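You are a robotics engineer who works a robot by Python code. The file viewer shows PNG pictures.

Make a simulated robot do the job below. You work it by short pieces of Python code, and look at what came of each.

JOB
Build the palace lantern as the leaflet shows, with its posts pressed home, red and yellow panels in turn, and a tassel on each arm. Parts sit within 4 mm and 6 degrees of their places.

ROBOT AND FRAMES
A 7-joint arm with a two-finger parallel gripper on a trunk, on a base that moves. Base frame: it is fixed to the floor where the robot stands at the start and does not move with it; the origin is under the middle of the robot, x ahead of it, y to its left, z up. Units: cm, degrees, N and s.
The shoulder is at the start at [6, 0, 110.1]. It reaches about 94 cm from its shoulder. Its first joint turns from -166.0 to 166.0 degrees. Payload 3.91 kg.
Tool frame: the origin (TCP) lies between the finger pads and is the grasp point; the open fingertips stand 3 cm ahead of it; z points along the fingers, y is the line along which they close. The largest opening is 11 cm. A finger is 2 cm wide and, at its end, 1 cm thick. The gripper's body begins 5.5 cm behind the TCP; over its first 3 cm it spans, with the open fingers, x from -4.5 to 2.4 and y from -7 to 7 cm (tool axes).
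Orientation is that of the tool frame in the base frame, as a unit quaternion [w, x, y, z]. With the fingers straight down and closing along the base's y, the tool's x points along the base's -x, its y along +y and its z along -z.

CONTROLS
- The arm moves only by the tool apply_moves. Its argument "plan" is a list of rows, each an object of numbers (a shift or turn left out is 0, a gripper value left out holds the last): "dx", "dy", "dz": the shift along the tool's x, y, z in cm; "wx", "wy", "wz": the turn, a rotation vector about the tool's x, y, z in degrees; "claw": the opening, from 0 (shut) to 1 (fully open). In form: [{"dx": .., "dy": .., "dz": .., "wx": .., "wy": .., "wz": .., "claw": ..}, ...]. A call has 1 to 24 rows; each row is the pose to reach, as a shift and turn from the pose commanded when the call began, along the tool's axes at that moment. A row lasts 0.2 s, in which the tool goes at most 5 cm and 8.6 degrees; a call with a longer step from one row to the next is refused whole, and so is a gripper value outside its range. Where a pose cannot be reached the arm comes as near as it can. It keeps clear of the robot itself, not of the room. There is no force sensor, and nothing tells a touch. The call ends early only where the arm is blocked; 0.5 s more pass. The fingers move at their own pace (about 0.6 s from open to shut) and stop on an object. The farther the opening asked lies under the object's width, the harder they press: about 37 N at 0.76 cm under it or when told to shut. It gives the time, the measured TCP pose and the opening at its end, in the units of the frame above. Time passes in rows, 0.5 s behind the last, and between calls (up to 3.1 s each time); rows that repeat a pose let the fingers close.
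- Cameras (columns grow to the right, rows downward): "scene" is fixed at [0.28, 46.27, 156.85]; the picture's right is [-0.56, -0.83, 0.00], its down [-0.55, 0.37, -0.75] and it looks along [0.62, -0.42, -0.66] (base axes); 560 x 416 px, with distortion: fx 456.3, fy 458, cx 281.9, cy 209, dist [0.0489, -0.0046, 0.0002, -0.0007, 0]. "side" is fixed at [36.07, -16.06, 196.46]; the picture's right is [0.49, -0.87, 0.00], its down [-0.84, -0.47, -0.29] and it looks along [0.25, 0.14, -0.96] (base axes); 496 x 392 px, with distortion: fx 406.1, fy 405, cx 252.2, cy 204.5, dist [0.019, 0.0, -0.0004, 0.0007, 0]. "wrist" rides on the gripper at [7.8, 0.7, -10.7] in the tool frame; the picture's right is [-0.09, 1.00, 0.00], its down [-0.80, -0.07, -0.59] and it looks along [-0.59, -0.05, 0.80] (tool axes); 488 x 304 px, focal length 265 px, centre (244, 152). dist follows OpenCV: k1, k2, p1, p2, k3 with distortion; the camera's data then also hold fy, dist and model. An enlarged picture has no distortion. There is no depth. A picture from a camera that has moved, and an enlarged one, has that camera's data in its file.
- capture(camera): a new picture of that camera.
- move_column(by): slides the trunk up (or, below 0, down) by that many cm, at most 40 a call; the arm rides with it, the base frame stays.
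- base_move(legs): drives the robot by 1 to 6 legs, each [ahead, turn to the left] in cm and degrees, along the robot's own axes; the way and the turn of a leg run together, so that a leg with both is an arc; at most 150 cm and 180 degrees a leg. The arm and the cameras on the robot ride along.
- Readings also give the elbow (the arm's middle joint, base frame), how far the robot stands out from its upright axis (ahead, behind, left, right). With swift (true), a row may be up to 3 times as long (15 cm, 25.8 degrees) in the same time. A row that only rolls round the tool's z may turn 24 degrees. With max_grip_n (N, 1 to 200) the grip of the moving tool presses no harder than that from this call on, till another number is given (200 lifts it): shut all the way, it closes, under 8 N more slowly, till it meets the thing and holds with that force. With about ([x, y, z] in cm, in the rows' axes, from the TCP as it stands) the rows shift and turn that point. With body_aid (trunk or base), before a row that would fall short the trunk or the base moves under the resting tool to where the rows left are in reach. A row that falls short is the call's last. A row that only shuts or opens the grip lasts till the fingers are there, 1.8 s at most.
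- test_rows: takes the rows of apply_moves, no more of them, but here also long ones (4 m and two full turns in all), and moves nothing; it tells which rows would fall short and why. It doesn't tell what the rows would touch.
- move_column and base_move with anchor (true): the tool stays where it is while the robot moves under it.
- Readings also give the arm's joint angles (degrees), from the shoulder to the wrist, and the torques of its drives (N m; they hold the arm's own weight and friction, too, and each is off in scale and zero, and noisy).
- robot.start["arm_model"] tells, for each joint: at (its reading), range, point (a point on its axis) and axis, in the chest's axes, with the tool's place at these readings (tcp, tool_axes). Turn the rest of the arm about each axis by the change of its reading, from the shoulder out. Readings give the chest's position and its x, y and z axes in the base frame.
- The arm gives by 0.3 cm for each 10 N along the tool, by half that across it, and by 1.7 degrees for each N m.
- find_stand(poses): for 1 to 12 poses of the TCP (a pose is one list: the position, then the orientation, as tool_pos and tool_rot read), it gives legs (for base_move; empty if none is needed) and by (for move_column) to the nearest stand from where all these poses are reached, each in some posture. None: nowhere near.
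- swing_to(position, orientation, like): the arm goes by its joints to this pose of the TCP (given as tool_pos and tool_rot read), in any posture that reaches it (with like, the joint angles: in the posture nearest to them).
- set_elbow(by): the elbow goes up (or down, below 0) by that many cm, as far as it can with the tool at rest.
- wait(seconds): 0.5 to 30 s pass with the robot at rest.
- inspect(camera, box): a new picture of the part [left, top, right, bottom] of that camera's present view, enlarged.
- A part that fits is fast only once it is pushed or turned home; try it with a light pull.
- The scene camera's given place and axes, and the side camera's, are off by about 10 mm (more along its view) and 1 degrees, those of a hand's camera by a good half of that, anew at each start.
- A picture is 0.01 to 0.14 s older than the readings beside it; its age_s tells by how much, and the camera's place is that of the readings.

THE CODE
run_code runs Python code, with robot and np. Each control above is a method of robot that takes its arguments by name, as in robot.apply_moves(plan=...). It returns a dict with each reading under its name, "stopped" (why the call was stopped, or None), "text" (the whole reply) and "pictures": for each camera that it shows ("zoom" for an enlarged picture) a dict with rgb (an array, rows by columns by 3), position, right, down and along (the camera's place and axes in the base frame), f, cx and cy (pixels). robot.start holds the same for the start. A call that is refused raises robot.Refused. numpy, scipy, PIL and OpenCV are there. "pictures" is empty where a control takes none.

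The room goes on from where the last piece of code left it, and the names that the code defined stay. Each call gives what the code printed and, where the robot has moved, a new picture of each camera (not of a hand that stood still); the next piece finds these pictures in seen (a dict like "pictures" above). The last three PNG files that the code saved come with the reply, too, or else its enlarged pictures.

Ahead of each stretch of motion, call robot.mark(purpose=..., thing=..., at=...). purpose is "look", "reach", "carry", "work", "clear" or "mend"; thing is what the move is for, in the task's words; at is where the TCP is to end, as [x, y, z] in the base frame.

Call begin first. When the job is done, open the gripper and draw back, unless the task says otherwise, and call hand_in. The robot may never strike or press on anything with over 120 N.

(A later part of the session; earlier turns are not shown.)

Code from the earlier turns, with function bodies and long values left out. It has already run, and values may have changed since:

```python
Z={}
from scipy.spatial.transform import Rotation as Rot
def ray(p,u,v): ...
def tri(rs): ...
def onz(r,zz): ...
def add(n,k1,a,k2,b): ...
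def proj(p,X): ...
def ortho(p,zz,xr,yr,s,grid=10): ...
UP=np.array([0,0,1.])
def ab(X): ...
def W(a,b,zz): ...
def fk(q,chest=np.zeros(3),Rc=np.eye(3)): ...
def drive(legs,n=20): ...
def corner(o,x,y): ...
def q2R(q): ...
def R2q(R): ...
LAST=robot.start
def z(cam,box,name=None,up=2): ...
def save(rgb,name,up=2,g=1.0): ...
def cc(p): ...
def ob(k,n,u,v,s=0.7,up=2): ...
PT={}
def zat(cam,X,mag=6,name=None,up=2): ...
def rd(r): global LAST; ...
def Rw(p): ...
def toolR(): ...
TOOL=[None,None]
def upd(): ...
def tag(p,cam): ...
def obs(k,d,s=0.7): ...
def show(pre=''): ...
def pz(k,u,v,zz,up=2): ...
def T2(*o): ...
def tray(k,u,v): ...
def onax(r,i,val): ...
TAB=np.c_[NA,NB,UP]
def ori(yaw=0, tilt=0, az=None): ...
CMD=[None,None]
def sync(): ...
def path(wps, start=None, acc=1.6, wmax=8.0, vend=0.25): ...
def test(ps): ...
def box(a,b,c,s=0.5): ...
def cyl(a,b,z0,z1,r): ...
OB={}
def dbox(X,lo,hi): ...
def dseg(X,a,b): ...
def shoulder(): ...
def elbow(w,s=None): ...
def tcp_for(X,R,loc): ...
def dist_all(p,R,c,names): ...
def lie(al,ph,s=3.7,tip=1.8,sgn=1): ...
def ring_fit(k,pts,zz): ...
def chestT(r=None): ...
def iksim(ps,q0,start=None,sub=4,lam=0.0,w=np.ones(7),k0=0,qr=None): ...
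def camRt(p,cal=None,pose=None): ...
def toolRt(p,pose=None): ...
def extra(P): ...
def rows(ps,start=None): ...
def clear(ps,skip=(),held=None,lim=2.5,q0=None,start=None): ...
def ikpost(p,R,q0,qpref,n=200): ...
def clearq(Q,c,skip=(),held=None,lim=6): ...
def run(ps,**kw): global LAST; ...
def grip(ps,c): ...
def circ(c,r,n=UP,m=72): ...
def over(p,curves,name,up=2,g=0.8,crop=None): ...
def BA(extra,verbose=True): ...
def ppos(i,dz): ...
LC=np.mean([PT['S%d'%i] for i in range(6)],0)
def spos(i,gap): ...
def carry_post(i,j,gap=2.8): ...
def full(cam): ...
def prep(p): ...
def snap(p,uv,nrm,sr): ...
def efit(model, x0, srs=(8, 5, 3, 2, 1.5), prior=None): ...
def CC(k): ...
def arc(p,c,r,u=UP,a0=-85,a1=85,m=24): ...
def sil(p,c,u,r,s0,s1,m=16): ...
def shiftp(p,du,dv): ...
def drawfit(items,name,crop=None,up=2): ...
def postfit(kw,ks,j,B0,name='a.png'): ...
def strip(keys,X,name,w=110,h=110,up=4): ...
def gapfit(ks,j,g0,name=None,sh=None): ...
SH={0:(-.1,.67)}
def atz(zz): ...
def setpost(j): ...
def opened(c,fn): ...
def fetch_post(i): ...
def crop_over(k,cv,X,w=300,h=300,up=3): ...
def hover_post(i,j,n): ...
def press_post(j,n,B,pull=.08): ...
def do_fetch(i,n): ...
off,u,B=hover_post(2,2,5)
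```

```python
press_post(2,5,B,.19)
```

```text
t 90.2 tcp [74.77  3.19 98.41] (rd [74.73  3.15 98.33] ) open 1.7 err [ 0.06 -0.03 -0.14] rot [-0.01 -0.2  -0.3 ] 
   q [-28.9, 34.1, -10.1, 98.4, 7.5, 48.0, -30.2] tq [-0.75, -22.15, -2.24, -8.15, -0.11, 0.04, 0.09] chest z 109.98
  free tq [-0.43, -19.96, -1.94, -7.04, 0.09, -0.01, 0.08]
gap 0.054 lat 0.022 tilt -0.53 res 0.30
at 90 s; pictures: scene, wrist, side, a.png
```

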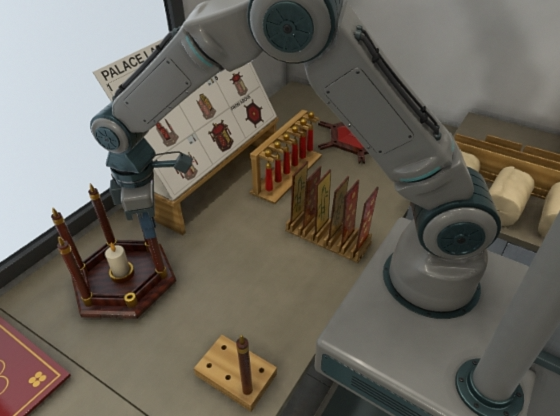

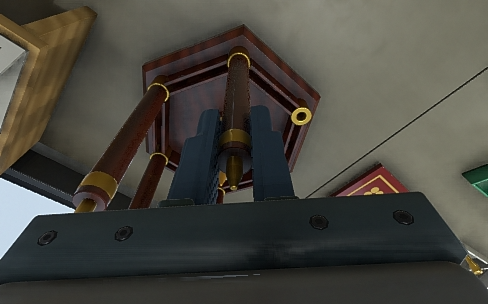

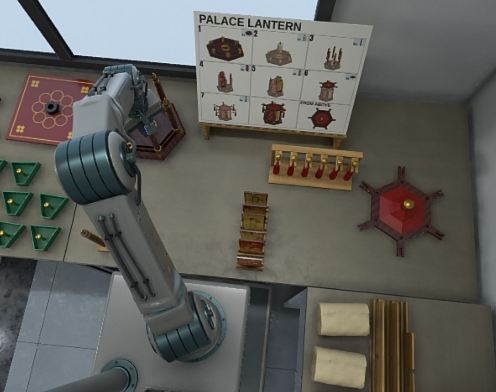

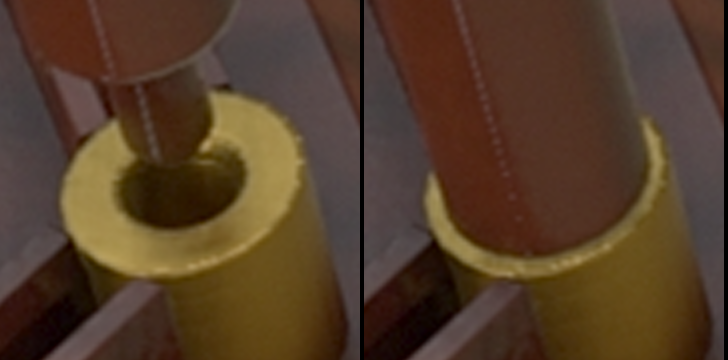

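```python
setpost(2)
do_fetch(5,6)
for cam in('scene','side'):
    Z[cam+'_pn2']=zat(cam,W(45.5,-27.5,92),6);Z[cam+'_pf2']=zat(cam,W(56,-27.5,92),6)
Z['scene_pall']=zat('scene',W(51,-27.5,89),4.2)
off,u,B=hover_post(5,3,6)
```

```text
16 rows, reach 35.8..54.1 {('L2', 'fing'): (0.55, 0), ('P5', 'fing'): (0.0, 15)}
  q end [-59.  17.  -1. 134.   1.  29.  11.] min [-59.   9. -11.  97.   0.  29. -30.] max [-29.  34.  -1. 134.   7.  55.  11.] maxstep [4. 4. 2. 6. 1. 4. 7.] elbow [ 33.  -3. 145.]
t 94.4 tcp [45.04 13.86 96.23] (rd [44.89 13.88 96.29] ) open 1.7 err [ 0.16 -0.19  0.11] rot [-0.12 -0.12 -0.35] 
   q [-59.1, 16.9, -2.3, 133.5, 1.2, 29.6, 10.2] tq [-0.75, -12.02, -0.99, -5.71, 0.06, 0.1, 0.03] chest z 109.99
12 rows, reach 36.0..57.5 {('base', 'held'): (1.07, 11)}
  q end [-35.  37.  -8.  89.   6.  55. -20.] min [-60.  12.  -8.  89.   1.  31. -20.] max [-35.  37.  -2. 133.   6.  57.  11.] maxstep [4. 5. 1. 7. 1. 4. 6.] elbow [ 47.  -1. 138.]
t 97.2 tcp [ 75.19  11.58 100.55] (rd [ 74.99  11.46 100.71] ) open 1.65 err [ 0.38 -0.09 -0.08] rot [-0.13 -0.2  -0.27] 
   q [-34.4, 36.8, -7.4, 88.7, 5.3, 54.8, -20.3] tq [-0.49, -21.47, -1.8, -7.7, 0.07, 0.08, 0.1] chest z 109.97
  socket shift [-4.74 16.79  1.04] 0.53
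  socket shift [-0.55  0.71  1.04] 0.28
code55:39: RuntimeWarning: invalid value encountered in sqrt
  return [c+r*(r/d*e+sg*np.sqrt(1-(r/d)**2)*f)+np.outer(np.linspace(s0,s1,m),u) for sg in(1,-1)]
  shoulder [ 0.124 -0.201  2.172] tip [ 0.216 -0.272  0.672] tilt deg [-3.51  2.7 ] r 0.891 res 0.29
at 97 s; pictures: scene, wrist, side, a.png
```

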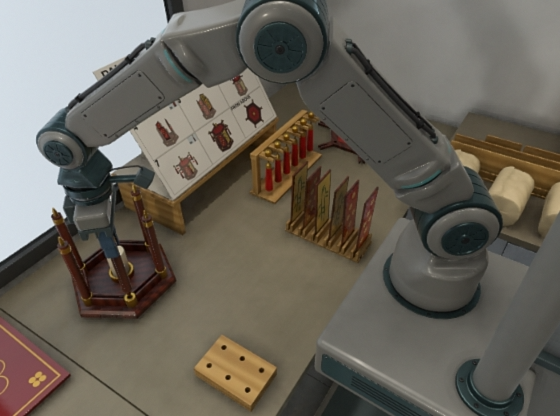

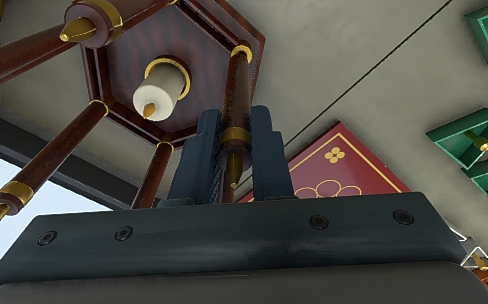

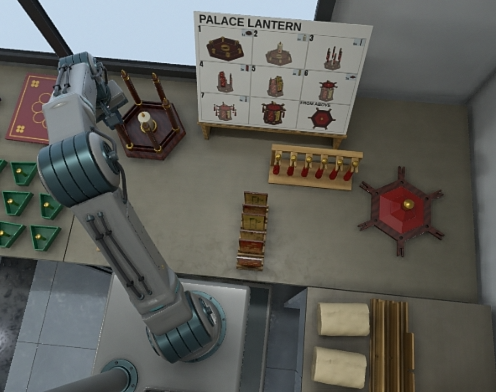

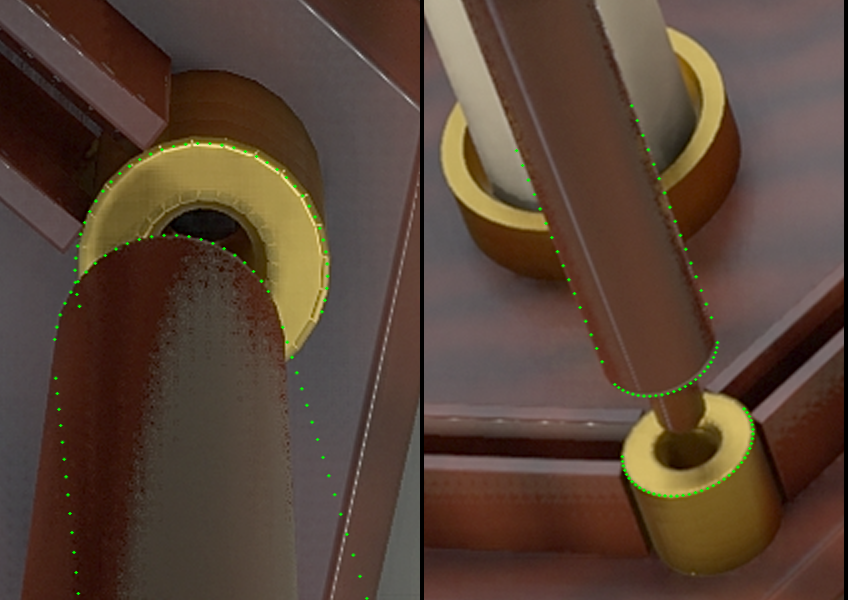

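```python
off,u,B=postfit('wp3','sp3',3,B)
```

```text
socket shift [-4.74 16.79  1.04] 0.53
  socket shift [-0.55  0.71  1.04] 0.28
  shoulder [ 0.127 -0.19   2.12 ] tip [ 0.118 -0.198  0.62 ] tilt deg [0.36 0.29] r 0.89 res 0.27
at 97 s; pictures: a.png
```

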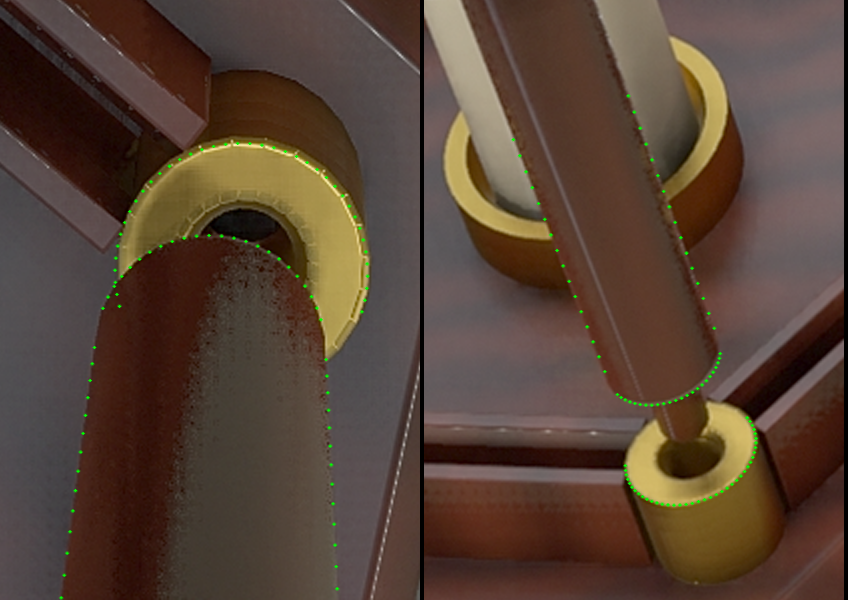

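```python
def press_post(j,n,B,pull=.19):
    S=PT['S%d'%j];d=S-B;d[2]=0;g=B[2]-S[2];b=CMD[0]+d;tq0=LAST['joint torques']
    robot.mark(purpose='work',thing='post %d'%n,at=(b-UP*g).tolist())
    ps=[(b-UP*.25,CMD[1].copy(),0.)]
    ps+=path([dict(p=b-UP*(g+1.1),v=.7)],start=ps[-1][:2],acc=.5,vend=.35);ps+=ps[-1:]
    ps+=path([dict(p=b-UP*(g-pull),v=.6)],start=ps[-1][:2],acc=.5,vend=.15)
    r=run(ps);print('  free tq',tq0)
    p=CC('sp%d'%j);x,e=efit(lambda x:[(shiftp(p,*x[:2]),arc(p,S,1.03,UP,-105,105,40))],[0,0],srs=(3,2,1.5));SH[j]=x
    Z['q%d'%j]=zat('scene',S+UP*2,6);print(gapfit('q%d'%j,j,.08))
    strip(['sp%d'%j,'q%d'%j],S,'a.png',90,90,4)
press_post(3,6,B)
save(Z['scene_pall']['rgb'],'b.png');save(np.hstack([Z['side_pn2']['rgb'],Z['side_pf2']['rgb']]),'c.png',1.3)
```

```text
t 99.3 tcp [74.89 11.76 98.48] (rd [74.93 11.66 98.48] ) open 1.65 err [ 0.2  -0.1  -0.22] rot [-0.12 -0.24 -0.32] 
   q [-34.4, 38.3, -6.9, 89.9, 5.3, 52.1, -20.0] tq [-1.88, -23.94, -0.25, -8.67, 0.64, -0.01, -0.03] chest z 109.92
  free tq [-0.49, -21.47, -1.8, -7.7, 0.07, 0.08, 0.1]
gap 0.044 lat 0.014 tilt -0.03 res 0.14
at 99 s; pictures: scene, wrist, side, a.png, b.png, c.png
```

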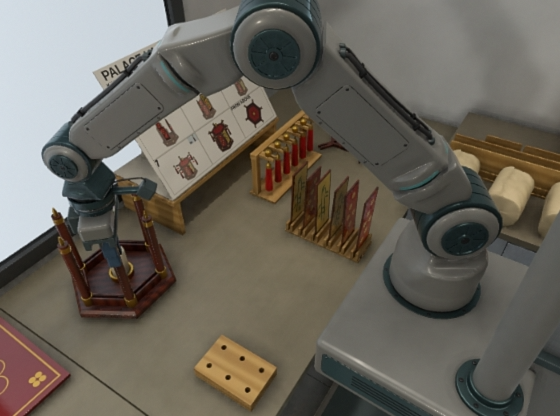

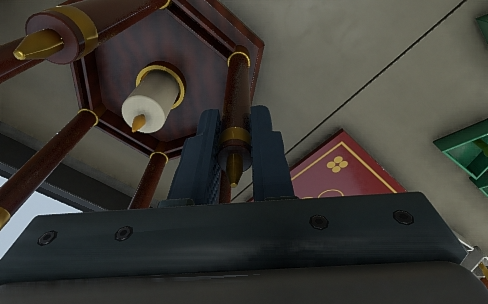

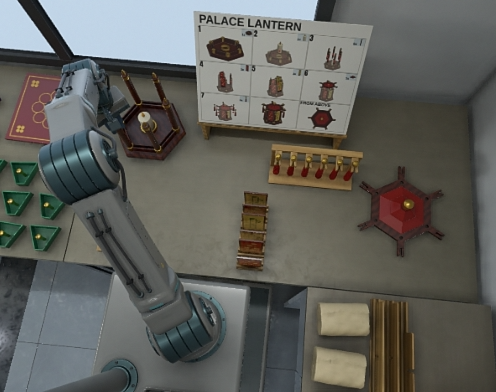

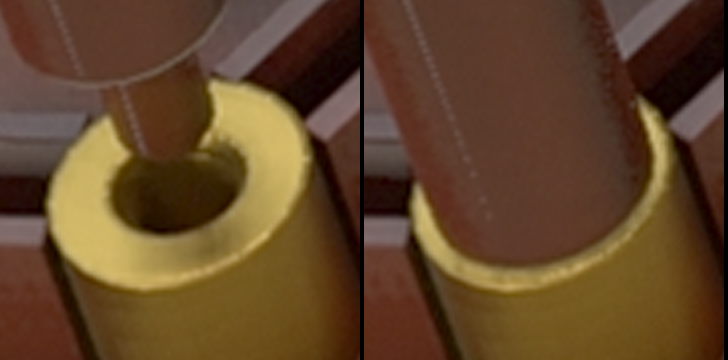

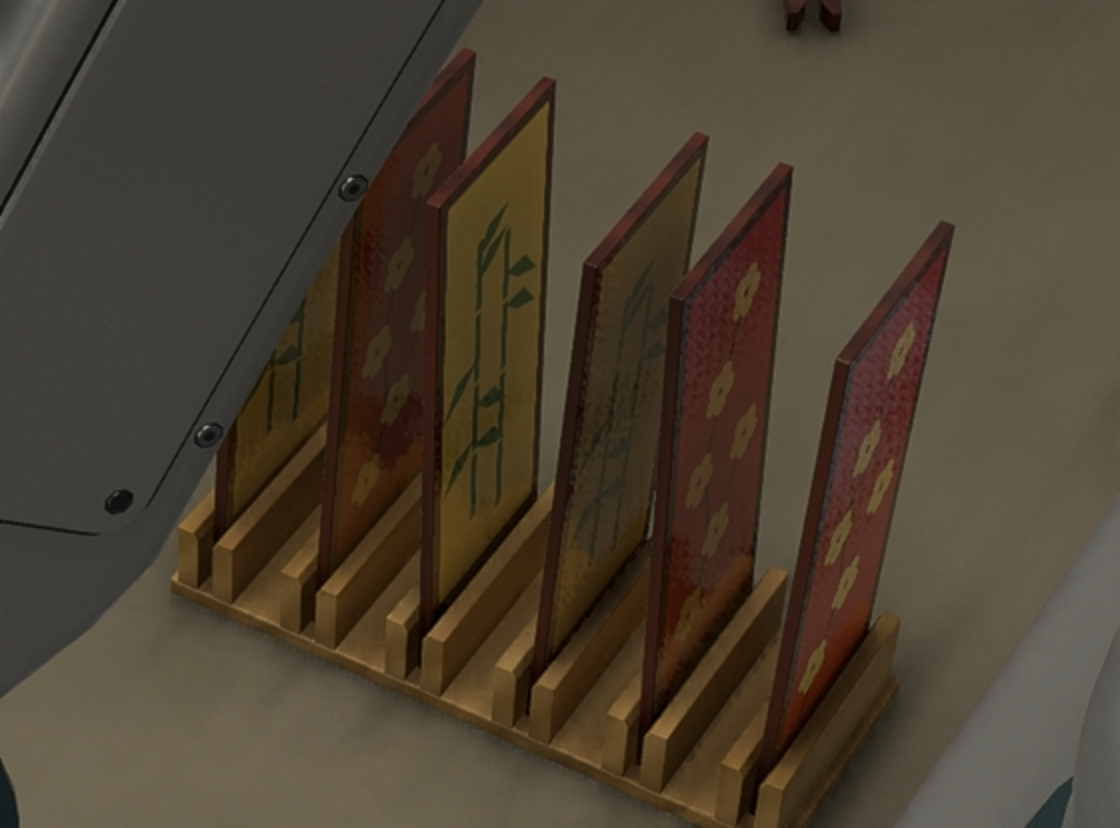

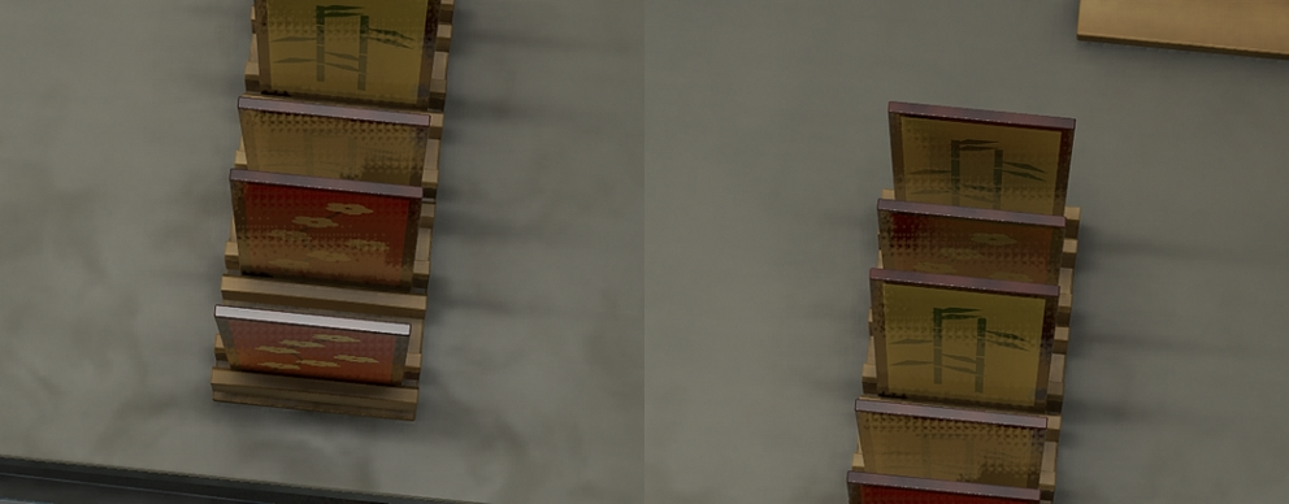

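```python
sL=[(423,59),(412,167),(402,245),(386,390),(377,470),(360,622)];sR=[(629,78),(618,186),(610,264),(598,410),(589,490),(576,642)]
cL=[(260,149),(357,182),(428,210),(562,264),(636,294),(779,348)];cR=[(360,46),(455,81),(525,105),(656,152),(729,179),(868,229)]
bL=[(222,525),(325,570),(429,605),(541,650),(648,705),(768,760)]
PAN={}
for i in range(6):
    L=T2(('si_pan',*sL[i]),('sc_pan',*cL[i]))[0];Rr=T2(('si_pan',*sR[i]),('sc_pan',*cR[i]))[0]
    o,d=ray(cc(Z['scene_pall']),bL[i][0]/2,bL[i][1]/2);bt=onax((TAB.T@o,TAB.T@d),1,L[1])
    lean=np.degrees(np.arctan2(L[0]-bt[0],L[2]-bt[2]))
    PAN[i+1]=dict(top=(L+Rr)/2,lean=lean,yaw=np.degrees(np.arctan2(-(L-Rr)[0],(L-Rr)[1])))
    print(i+1,L,Rr,'W %.2f'%np.linalg.norm(L-Rr),bt,'lean %.2f yaw %.2f'%(lean,PAN[i+1]['yaw']))
print('rack floor',T2(('sc_pan',727,762),('si_pan',356,717)))
def panel_edges(top,u,w,n,Wd=6.2,T=.4,H=16.3):
    c=lambda sw,sn,h: top+sw*Wd/2*w+sn*T/2*n-h*u
    E=[]
    for sn in(1,-1): E+=[np.array([c(1,sn,0),c(-1,sn,0),c(-1,sn,H),c(1,sn,H),c(1,sn,0)])]
    for sw in(1,-1):
        for h in(0,H): E.append(np.array([c(sw,1,h),c(sw,-1,h)]))
    return E
def panframe(i):
    P=PAN[i];R=TAB@Rot.from_euler('y',P['lean'],degrees=True).as_matrix();return TAB@P['top'],R[:,2],R[:,1],R[:,0]
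over('scene_pall',sum([panel_edges(*panframe(i)) for i in range(2,7)],[]),'a.png');
```

```text
1 [ 59.29  -24.574  97.031] [ 59.343 -30.743  96.964] W 6.17 [ 59.711 -24.574  82.806] lean -1.69 yaw 0.49
2 [ 55.912 -24.58   97.154] [ 55.961 -30.697  96.962] W 6.12 [ 56.347 -24.58   82.757] lean -1.73 yaw 0.46
3 [ 53.501 -24.528  97.154] [ 53.536 -30.663  97.028] W 6.14 [ 53.022 -24.528  83.167] lean 1.96 yaw 0.33
4 [ 49.122 -24.506  97.047] [ 49.142 -30.685  97.001] W 6.18 [ 49.549 -24.506  83.289] lean -1.78 yaw 0.19
5 [ 46.756 -24.486  96.99 ] [ 46.75  -30.631  97.013] W 6.14 [ 46.283 -24.486  82.959] lean 1.93 yaw -0.06
6 [ 42.327 -24.458  97.013] [ 42.338 -30.64   96.993] W 6.18 [ 42.727 -24.458  82.849] lean -1.62 yaw 0.11
rack floor (array([ 41.755, -23.806,  80.764]), array([0.011, 0.011]))
at 99 s; pictures: a.png
```

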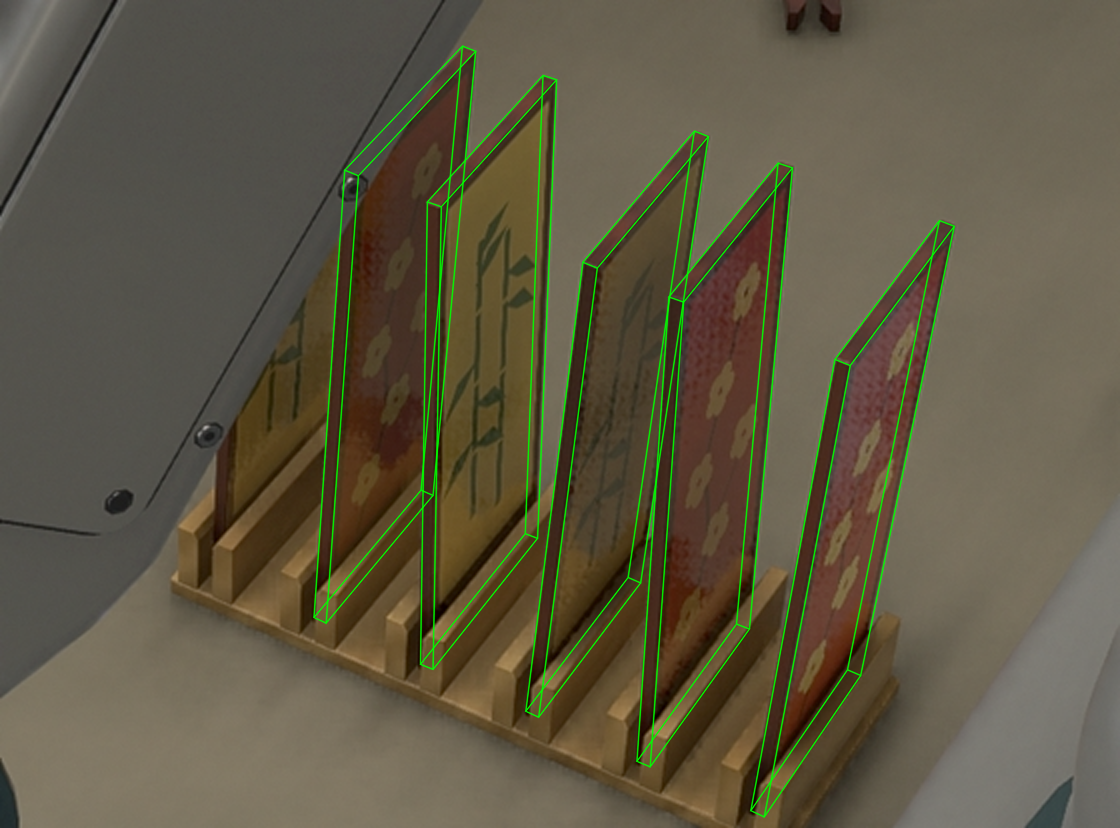

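```python
setpost(3);del OB['panels']
HP=16.25;WP=6.17
def panpts(top,u,w,n,s=.4): return np.array([top+x*w-h*u for x in np.linspace(-3.08,3.08,16) for h in np.linspace(0,HP,41)])@TAB
for i in PAN: OB['pan%d'%i]=panpts(*panframe(i))
OB['prack']=box((41.7,60.8),(-31.3,-23.8),(80,82.8),.7)
def pangrasp(i,dz=0):
    top,u,w,n=panframe(i);R=np.c_[-w,-n,-u]
    if np.linalg.det(R)<0: R[:,1]*=-1
    return top+u*(.6+dz),R
g,Rg=pangrasp(6);print(np.degrees(Rot.from_matrix(Rg@ori(90).T).as_rotvec()))
pre,_=pangrasp(6,3.6)
f=lambda:path([dict(p=CMD[0]+UP*7.2+W(-.5,-.5,0),r=2.5,v=3.5),dict(p=W(60,-10,106),R=ori(65),r=8,c=.16,v=4.9),dict(p=pre+UP*3+W(1,1,0),R=Rg,r=3),dict(p=pre,v=2.5)],acc=1.4)
ps=opened(.28,f);Q=clear(ps,lim=2);test(ps+[(g,Rg,.16)])
```

```text
[ 0.647 -1.481  0.   ]
17 rows, reach 23.5..57.6 {('L3', 'fing'): (0.39, 0), ('pan6', 'fing'): (1.49, 16)}
  q end [  -6.  -13.  -38.  155.  -13.   35. -112.] min [ -35.  -17.  -38.   89.  -13.   35. -112.] max [ -6.  38.  -7. 155.   5.  59. -20.] maxstep [ 3.  6.  6.  9.  4.  5. 10.] elbow [ 20. -18. 148.]
18 rows: would fall short: row 14, 15, 16, 17, 18, 19 (row 14: joint 4 at its end (1 is at the shoulder); short by 4.5 cm and 5.0 degrees; the last pose is in reach with the trunk moved by -15.0 cm; with body_aid the robot looks for a place from which the rows are in reach)
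at 99 s; pictures: scene, wrist, side
```

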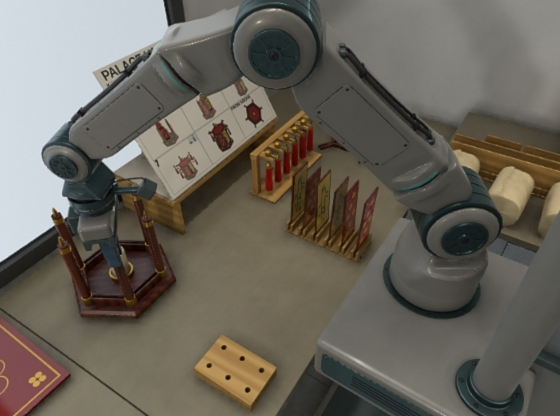

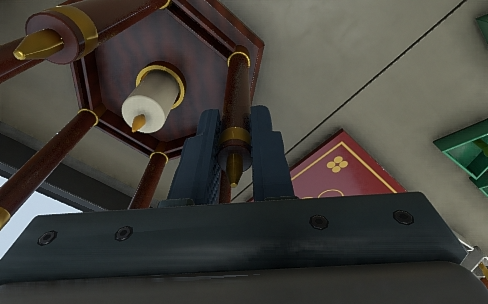

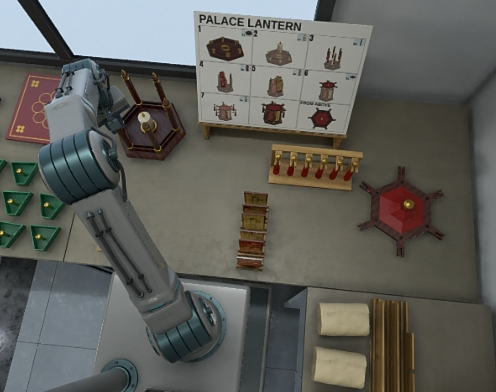

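```python
DC=13.0
f=lambda:path([dict(p=CMD[0]+UP*7.2+W(-.5,-.5,0),r=2.5,v=3.5),dict(p=W(62,-12,110),R=ori(65),r=8,c=.16,v=4.9),dict(p=pre+UP*DC,R=Rg,v=4.9)],acc=1.4)
ps=opened(.28,f);Q=clear(ps,lim=2);test(ps+[(g+UP*DC,Rg,.16)])
print(iksim([(g+UP*DC,Rg,.16)],Q[-1],ps[-1][:2]))
print('mast',pz('si_floor',0,0,94) if 0 else ab(onz(ray(cc(full('side')),118,375),94)))
Z['x']=z('side',[90,250,330,392],'a.png')
print('chest front',[ab(onz(ray(cc(full('side')),*uv),94)) for uv in[(112,274),(250,287)]])
```

```text
17 rows, reach 32.1..57.7 {('L3', 'fing'): (0.39, 0)}
  q end [  -8.  -31.  -29.  140.  -16.   67. -102.] min [ -35.  -31.  -29.   88.  -16.   52. -102.] max [ -8.  38.  -7. 140.   5.  67. -20.] maxstep [3. 7. 4. 8. 3. 4. 8.] elbow [  9. -19. 144.]
18 rows: every row is in reach
[[  -8.82   -28.634  -32.004  144.762  -16.432   59.562 -102.829]]
mast [12.783  0.381 94.   ]
chest front [array([35.718,  6.261, 94.   ]), array([ 35.771, -28.345,  94.   ])]
at 99 s; pictures: scene, wrist, side, a.png
```

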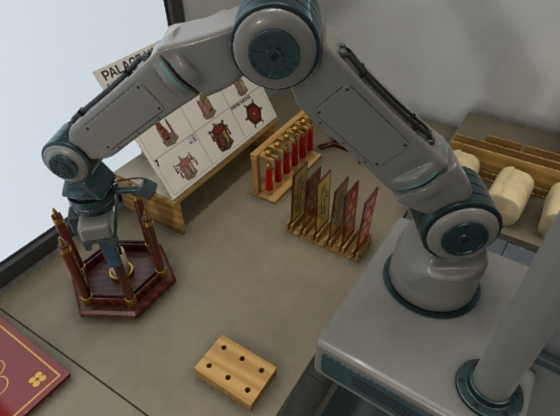

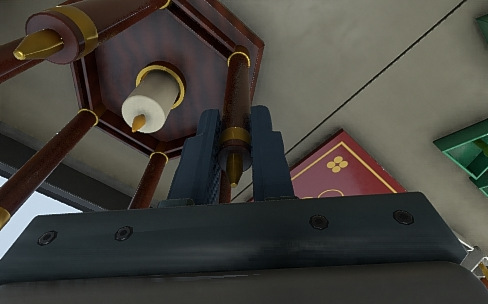

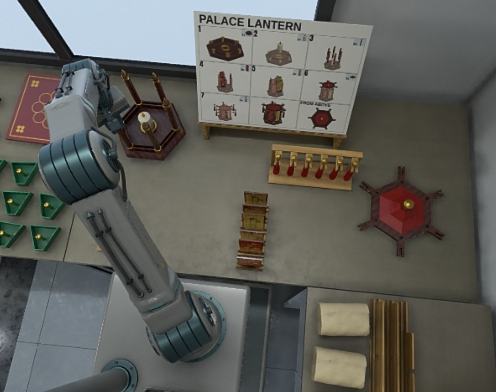

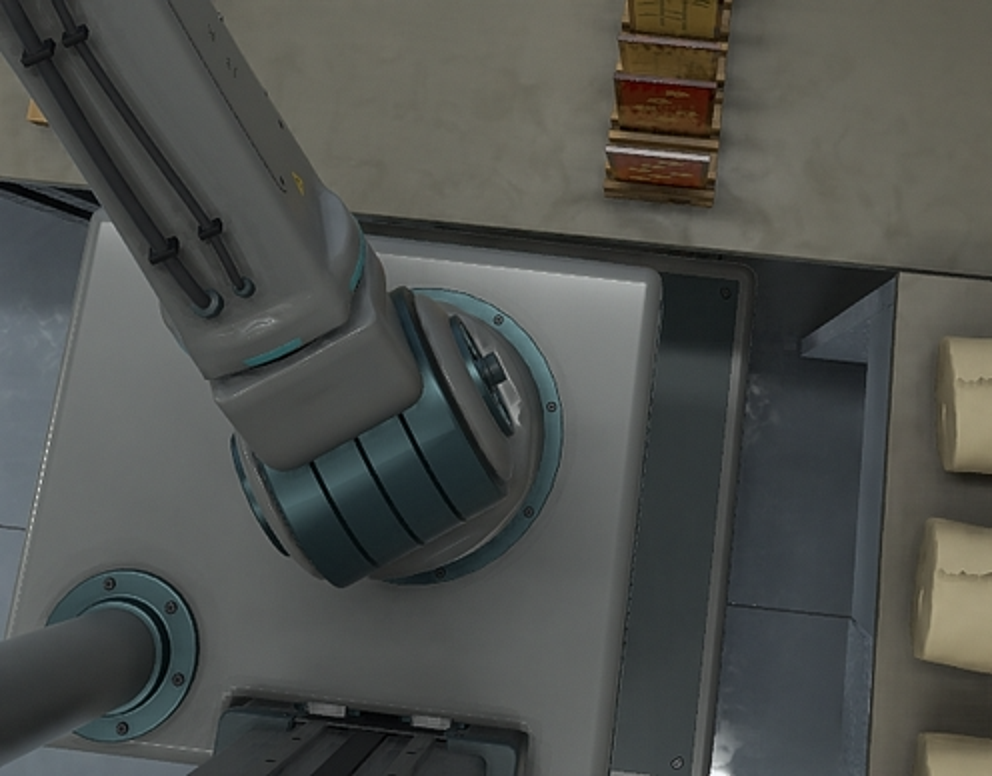

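```python
for zz in(94,100,110,120): print(zz,proj(cc(full('scene')),W(9.5,-8,zz)),proj(cc(full('side')),W(9.5,-8,zz)))
o,d=ray(cc(Z['x']),192/2,774/2);print(pz('x',222,700,94),pz('x',525,735,94),[ab(onz((o,d),zz)) for zz in (100,105,110)])
def fs(p,R): print(robot.find_stand(poses=[[float(x) for x in p]+R2q(R)])['text'].replace('\n',' '))
fs(g,Rg)
for i in(5,4): fs(*pangrasp(i))
Z['x2']=z('scene',[450,330,560,416],'a.png')
```

```text
94 [[517.733 354.876]] [[150.85  394.275]]
100 [[531.713 332.297]] [[144.208 398.82 ]]
110 [[559.43  287.969]] [[130.952 407.897]]
120 [[594.706 232.352]] [[113.957 419.544]]
[10.09  -6.227 94.   ] [  9.9   -23.259  94.   ] [array([  7.435,  -6.65 , 100.   ]), array([  8.437,  -7.845, 105.   ]), array([  9.438,  -9.04 , 110.   ])]
legs: [[-7.5, 0.0]] by: 0.0
legs: [] by: -10.0
legs: [] by: -10.0
at 99 s; pictures: scene, wrist, side, a.png
```

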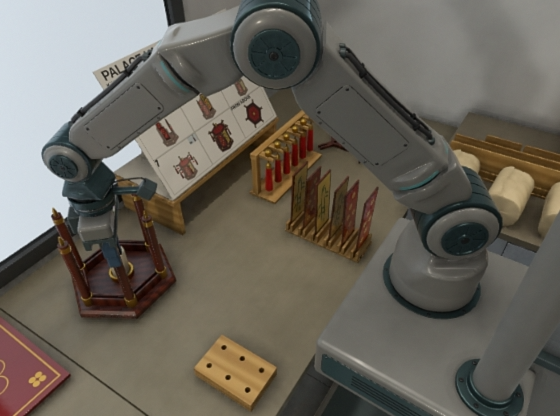

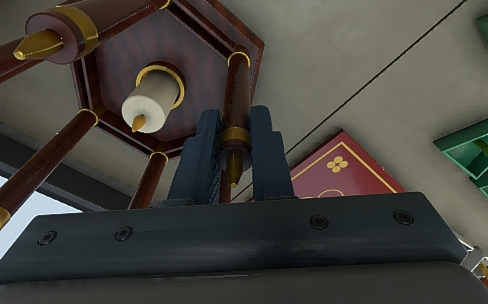

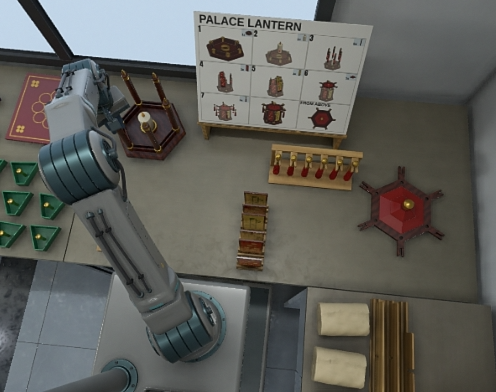

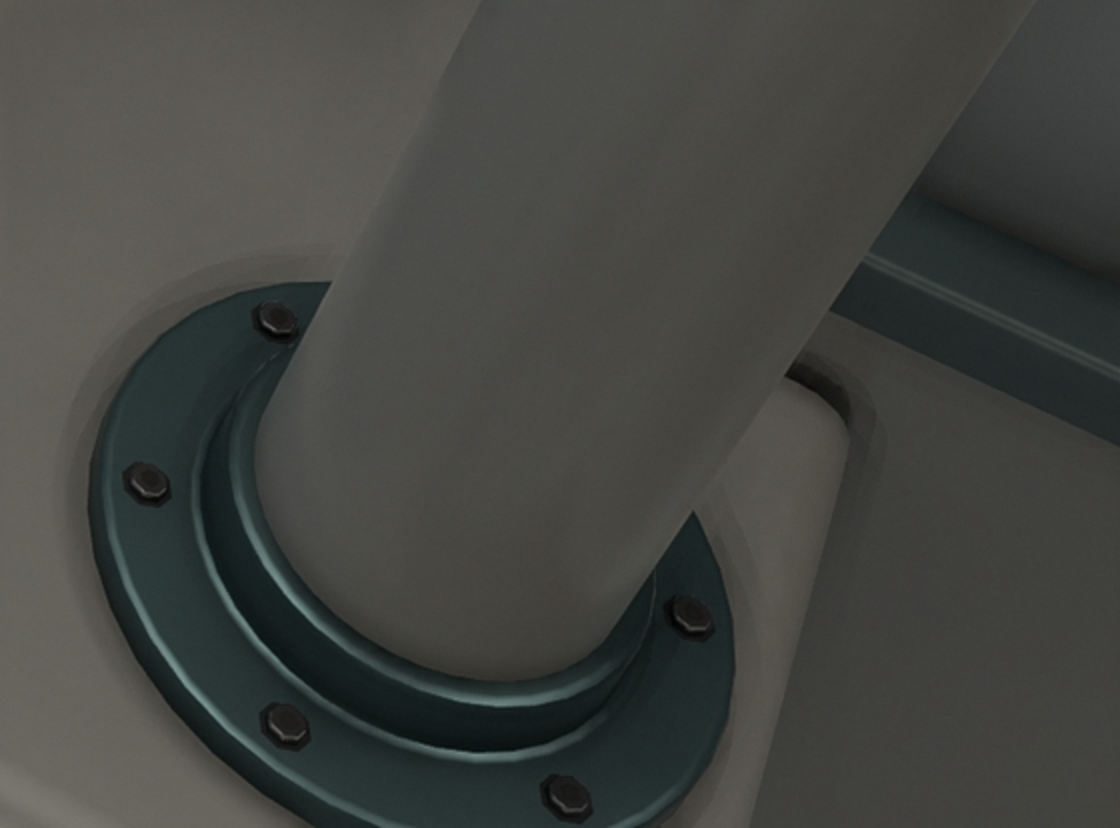

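```python
via=W(52,-25,103+DC)
f=lambda:path([dict(p=CMD[0]+UP*7.2+W(-.5,-.5,0),r=2.5,v=3.5),dict(p=W(64,-8,111),R=ori(65),r=8,c=.16,v=4.9),dict(p=via,R=ori(85),v=4.9)],acc=1.4)
ps=opened(.28,f);Q=clear(ps,lim=2)
robot.mark(purpose='reach',thing='red panel 1',at=g.tolist())
r=run(ps)
def column(by):
    global LAST
    t0=TOOL[0].copy();r=robot.move_column(by=by);LAST=r;upd();CMD[0]=CMD[0]+UP*by
    print('column',r['stopped'],'chest z',r['chest position'][2],'tcp',ab(TOOL[0]).round(2),'moved',ab(TOOL[0]-t0).round(2),'err',ab(TOOL[0]-CMD[0]).round(2),r['joint angles'])
    assert not r['stopped']
column(-DC)
ps=path([dict(p=pre+UP*1.0+W(1.5,0,0),R=Rg,r=1.5),dict(p=pre,v=2.5)]);Q=clear(ps);test(ps+[(g,Rg,.16)])
Z['wpa']=z('wrist',[150,10,420,178],'a.png')
```

```text
15 rows, reach 38.9..57.6 {('L3', 'fing'): (0.39, 0)}
  q end [-10. -15. -24. 128.  -7.  66. -97.] min [-35. -15. -24.  88.  -7.  52. -97.] max [-10.  38.  -7. 128.   5.  66. -20.] maxstep [3. 6. 3. 7. 2. 4. 9.] elbow [ 19. -18. 148.]
t 103.1 tcp [ 51.87 -24.96 115.96] (rd [ 51.76 -24.97 115.97] ) open 1.79 err [-0.13  0.04 -0.04] rot [ 0.05 -0.21 -0.29] 
   q [-11.3, -15.1, -25.3, 128.4, -7.0, 65.3, -96.0] tq [-0.77, -2.53, 0.25, -8.61, -0.04, 0.04, 0.12] chest z 110.0
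column None chest z 97.2 tcp [ 51.84 -24.95 103.14] moved [ -0.03   0.01 -12.82] err [-0.16  0.05  0.14] [-10.9, -15.0, -24.9, 128.4, -6.9, 65.3, -96.0]
5 rows, reach 31.9..38.0 {('pan5', 'fing'): (2.38, 2), ('pan6', 'fing'): (1.49, 4)}
  q end [  -6.  -31.  -28.  141.  -15.   66. -104.] min [ -11.  -31.  -28.  130.  -15.   65. -104.] max [ -6. -16. -25. 141.  -7.  66. -97.] maxstep [2. 6. 1. 4. 3. 1. 3.] elbow [  9. -19. 132.]
6 rows: every row is in reach
at 105 s; pictures: scene, wrist, side, a.png
```

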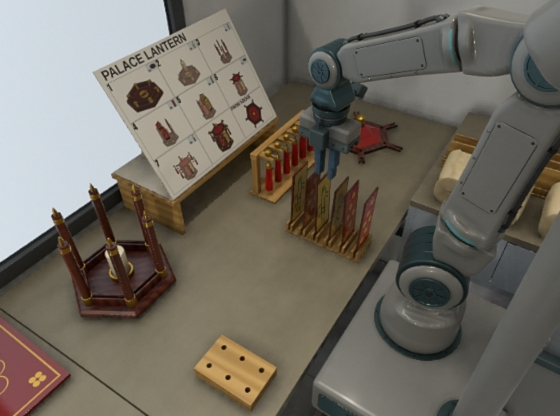

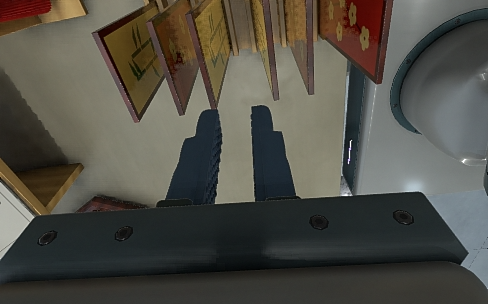

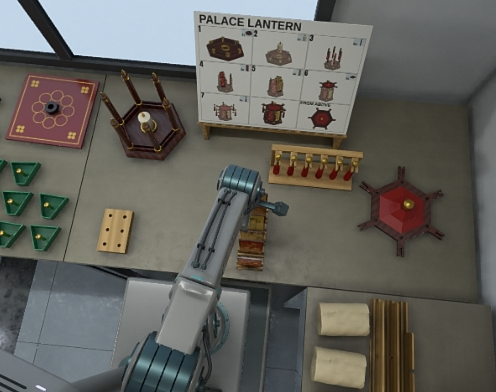

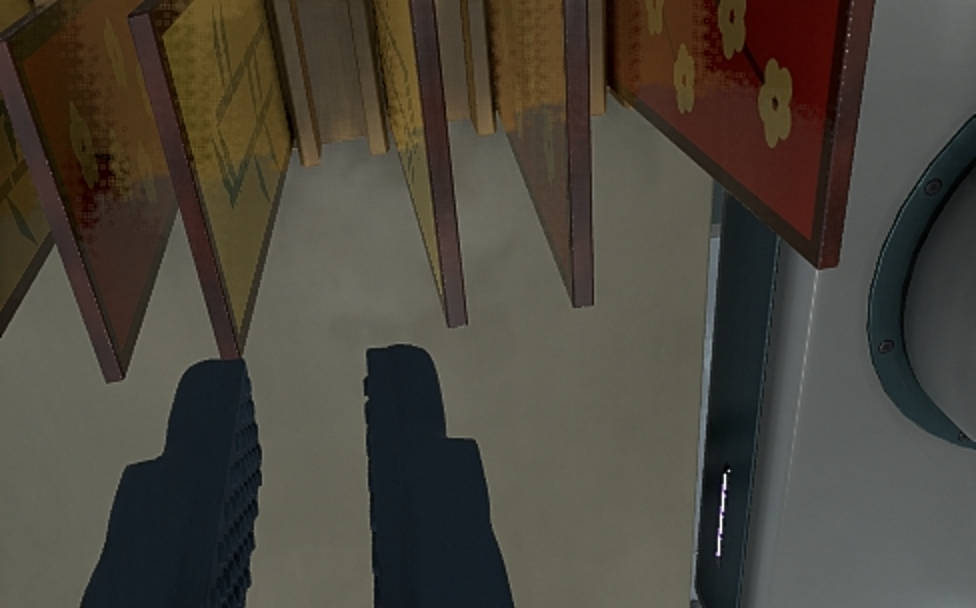

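```python
for i,uv in((2,(117,380)),(4,(457,326)),(5,(583,306)),(6,(828,267))): print(i,pz('wpa',*uv,97.0)-(PAN[i]['top']+[0,WP/2,0]))
Z['Ls']=zat('scene',LC+UP*13,4.2);Z['Ld']=zat('side',LC+UP*13,4.8)
cv=[]
for j in range(6): cv+=[np.array([PT['S%d'%j]+UP*16.3]),circ(PT['S%d'%j]+UP*14.45,.88)]
over('Ls',cv,'a.png');over('Ld',cv,'b.png');
```

```text
2 [ 0.011  0.033 -0.058]
4 [ 0.048  0.039 -0.024]
5 [ 0.041  0.019 -0.001]
6 [-0.001  0.04  -0.003]
at 105 s; pictures: a.png, b.png
```

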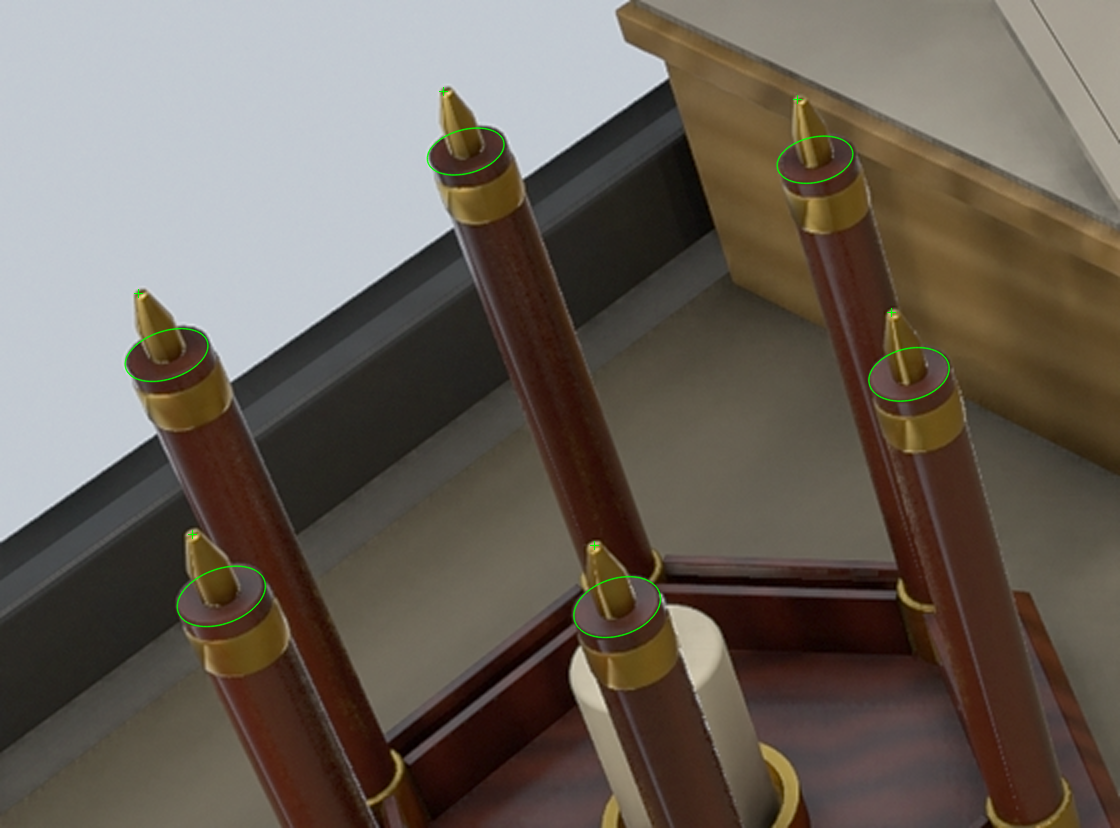

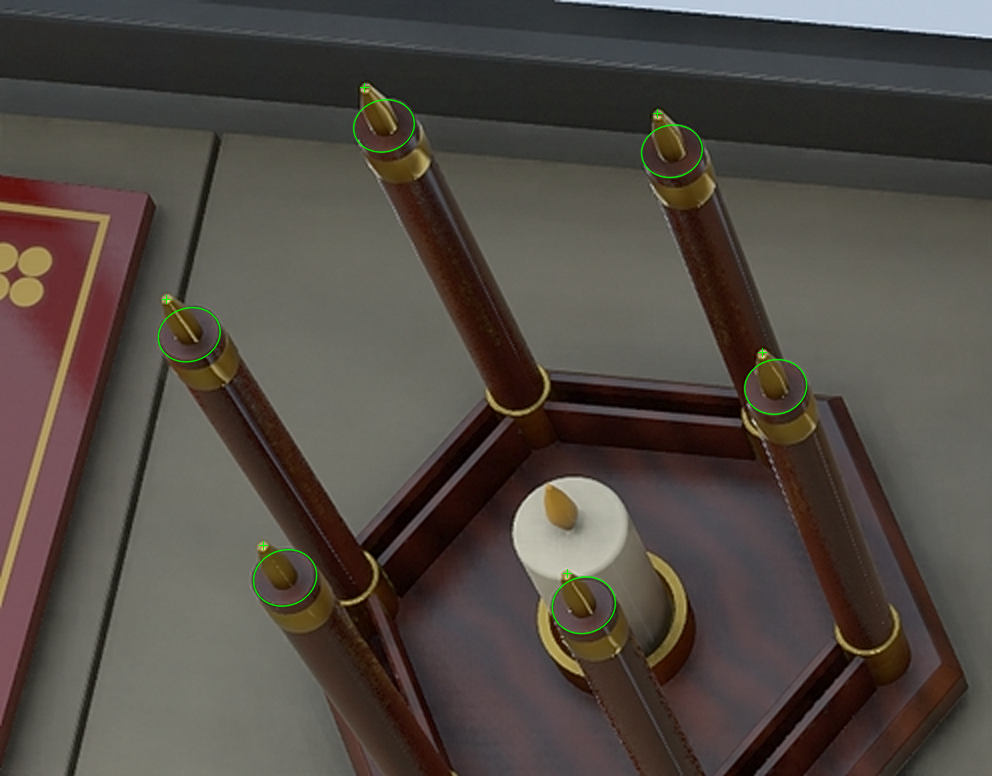

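```python
CMD[0]=CMD[0]+UP*.15
for i in PAN: PAN[i]['top'][2]=97.0;PAN[i]['top'][1]+=.02
g,Rg=pangrasp(6);pre,_=pangrasp(6,3.6)
ps=grip(path([dict(p=pre+UP*.8,R=Rg,r=1.3,v=4),dict(p=g+W(.05,0,0),v=1.8)]),0.0);Q=clear(ps,lim=1)
r=run(ps)
Z['wg6']=z('wrist',[110,0,380,168],'a.png');Z['sg6']=zat('scene',g-UP*6,4.5,'b.png')
```

```text
8 rows, reach 29.3..38.1 {('pan6', 'fing'): (0.0, 7)}
  q end [  -7.  -28.  -31.  145.  -16.   59. -104.] min [ -11.  -30.  -31.  129.  -16.   59. -104.] max [ -7. -16. -25. 145.  -7.  67. -97.] maxstep [2. 6. 1. 4. 3. 4. 3.] elbow [ 11. -19. 132.]
t 108.3 tcp [ 42.18 -27.35  97.52] (rd [ 42.1  -27.46  97.47] ) open 0.31 err [-0.19  0.18 -0.08] rot [ 0.18 -0.54 -0.12] 
   q [7.0, -25.3, -21.5, 145.4, -9.5, 56.9, -112.5] tq [-0.07, 1.44, -0.54, -7.75, -0.43, 0.64, 0.0] chest z 97.15
at 108 s; pictures: scene, wrist, side, a.png, b.png
```

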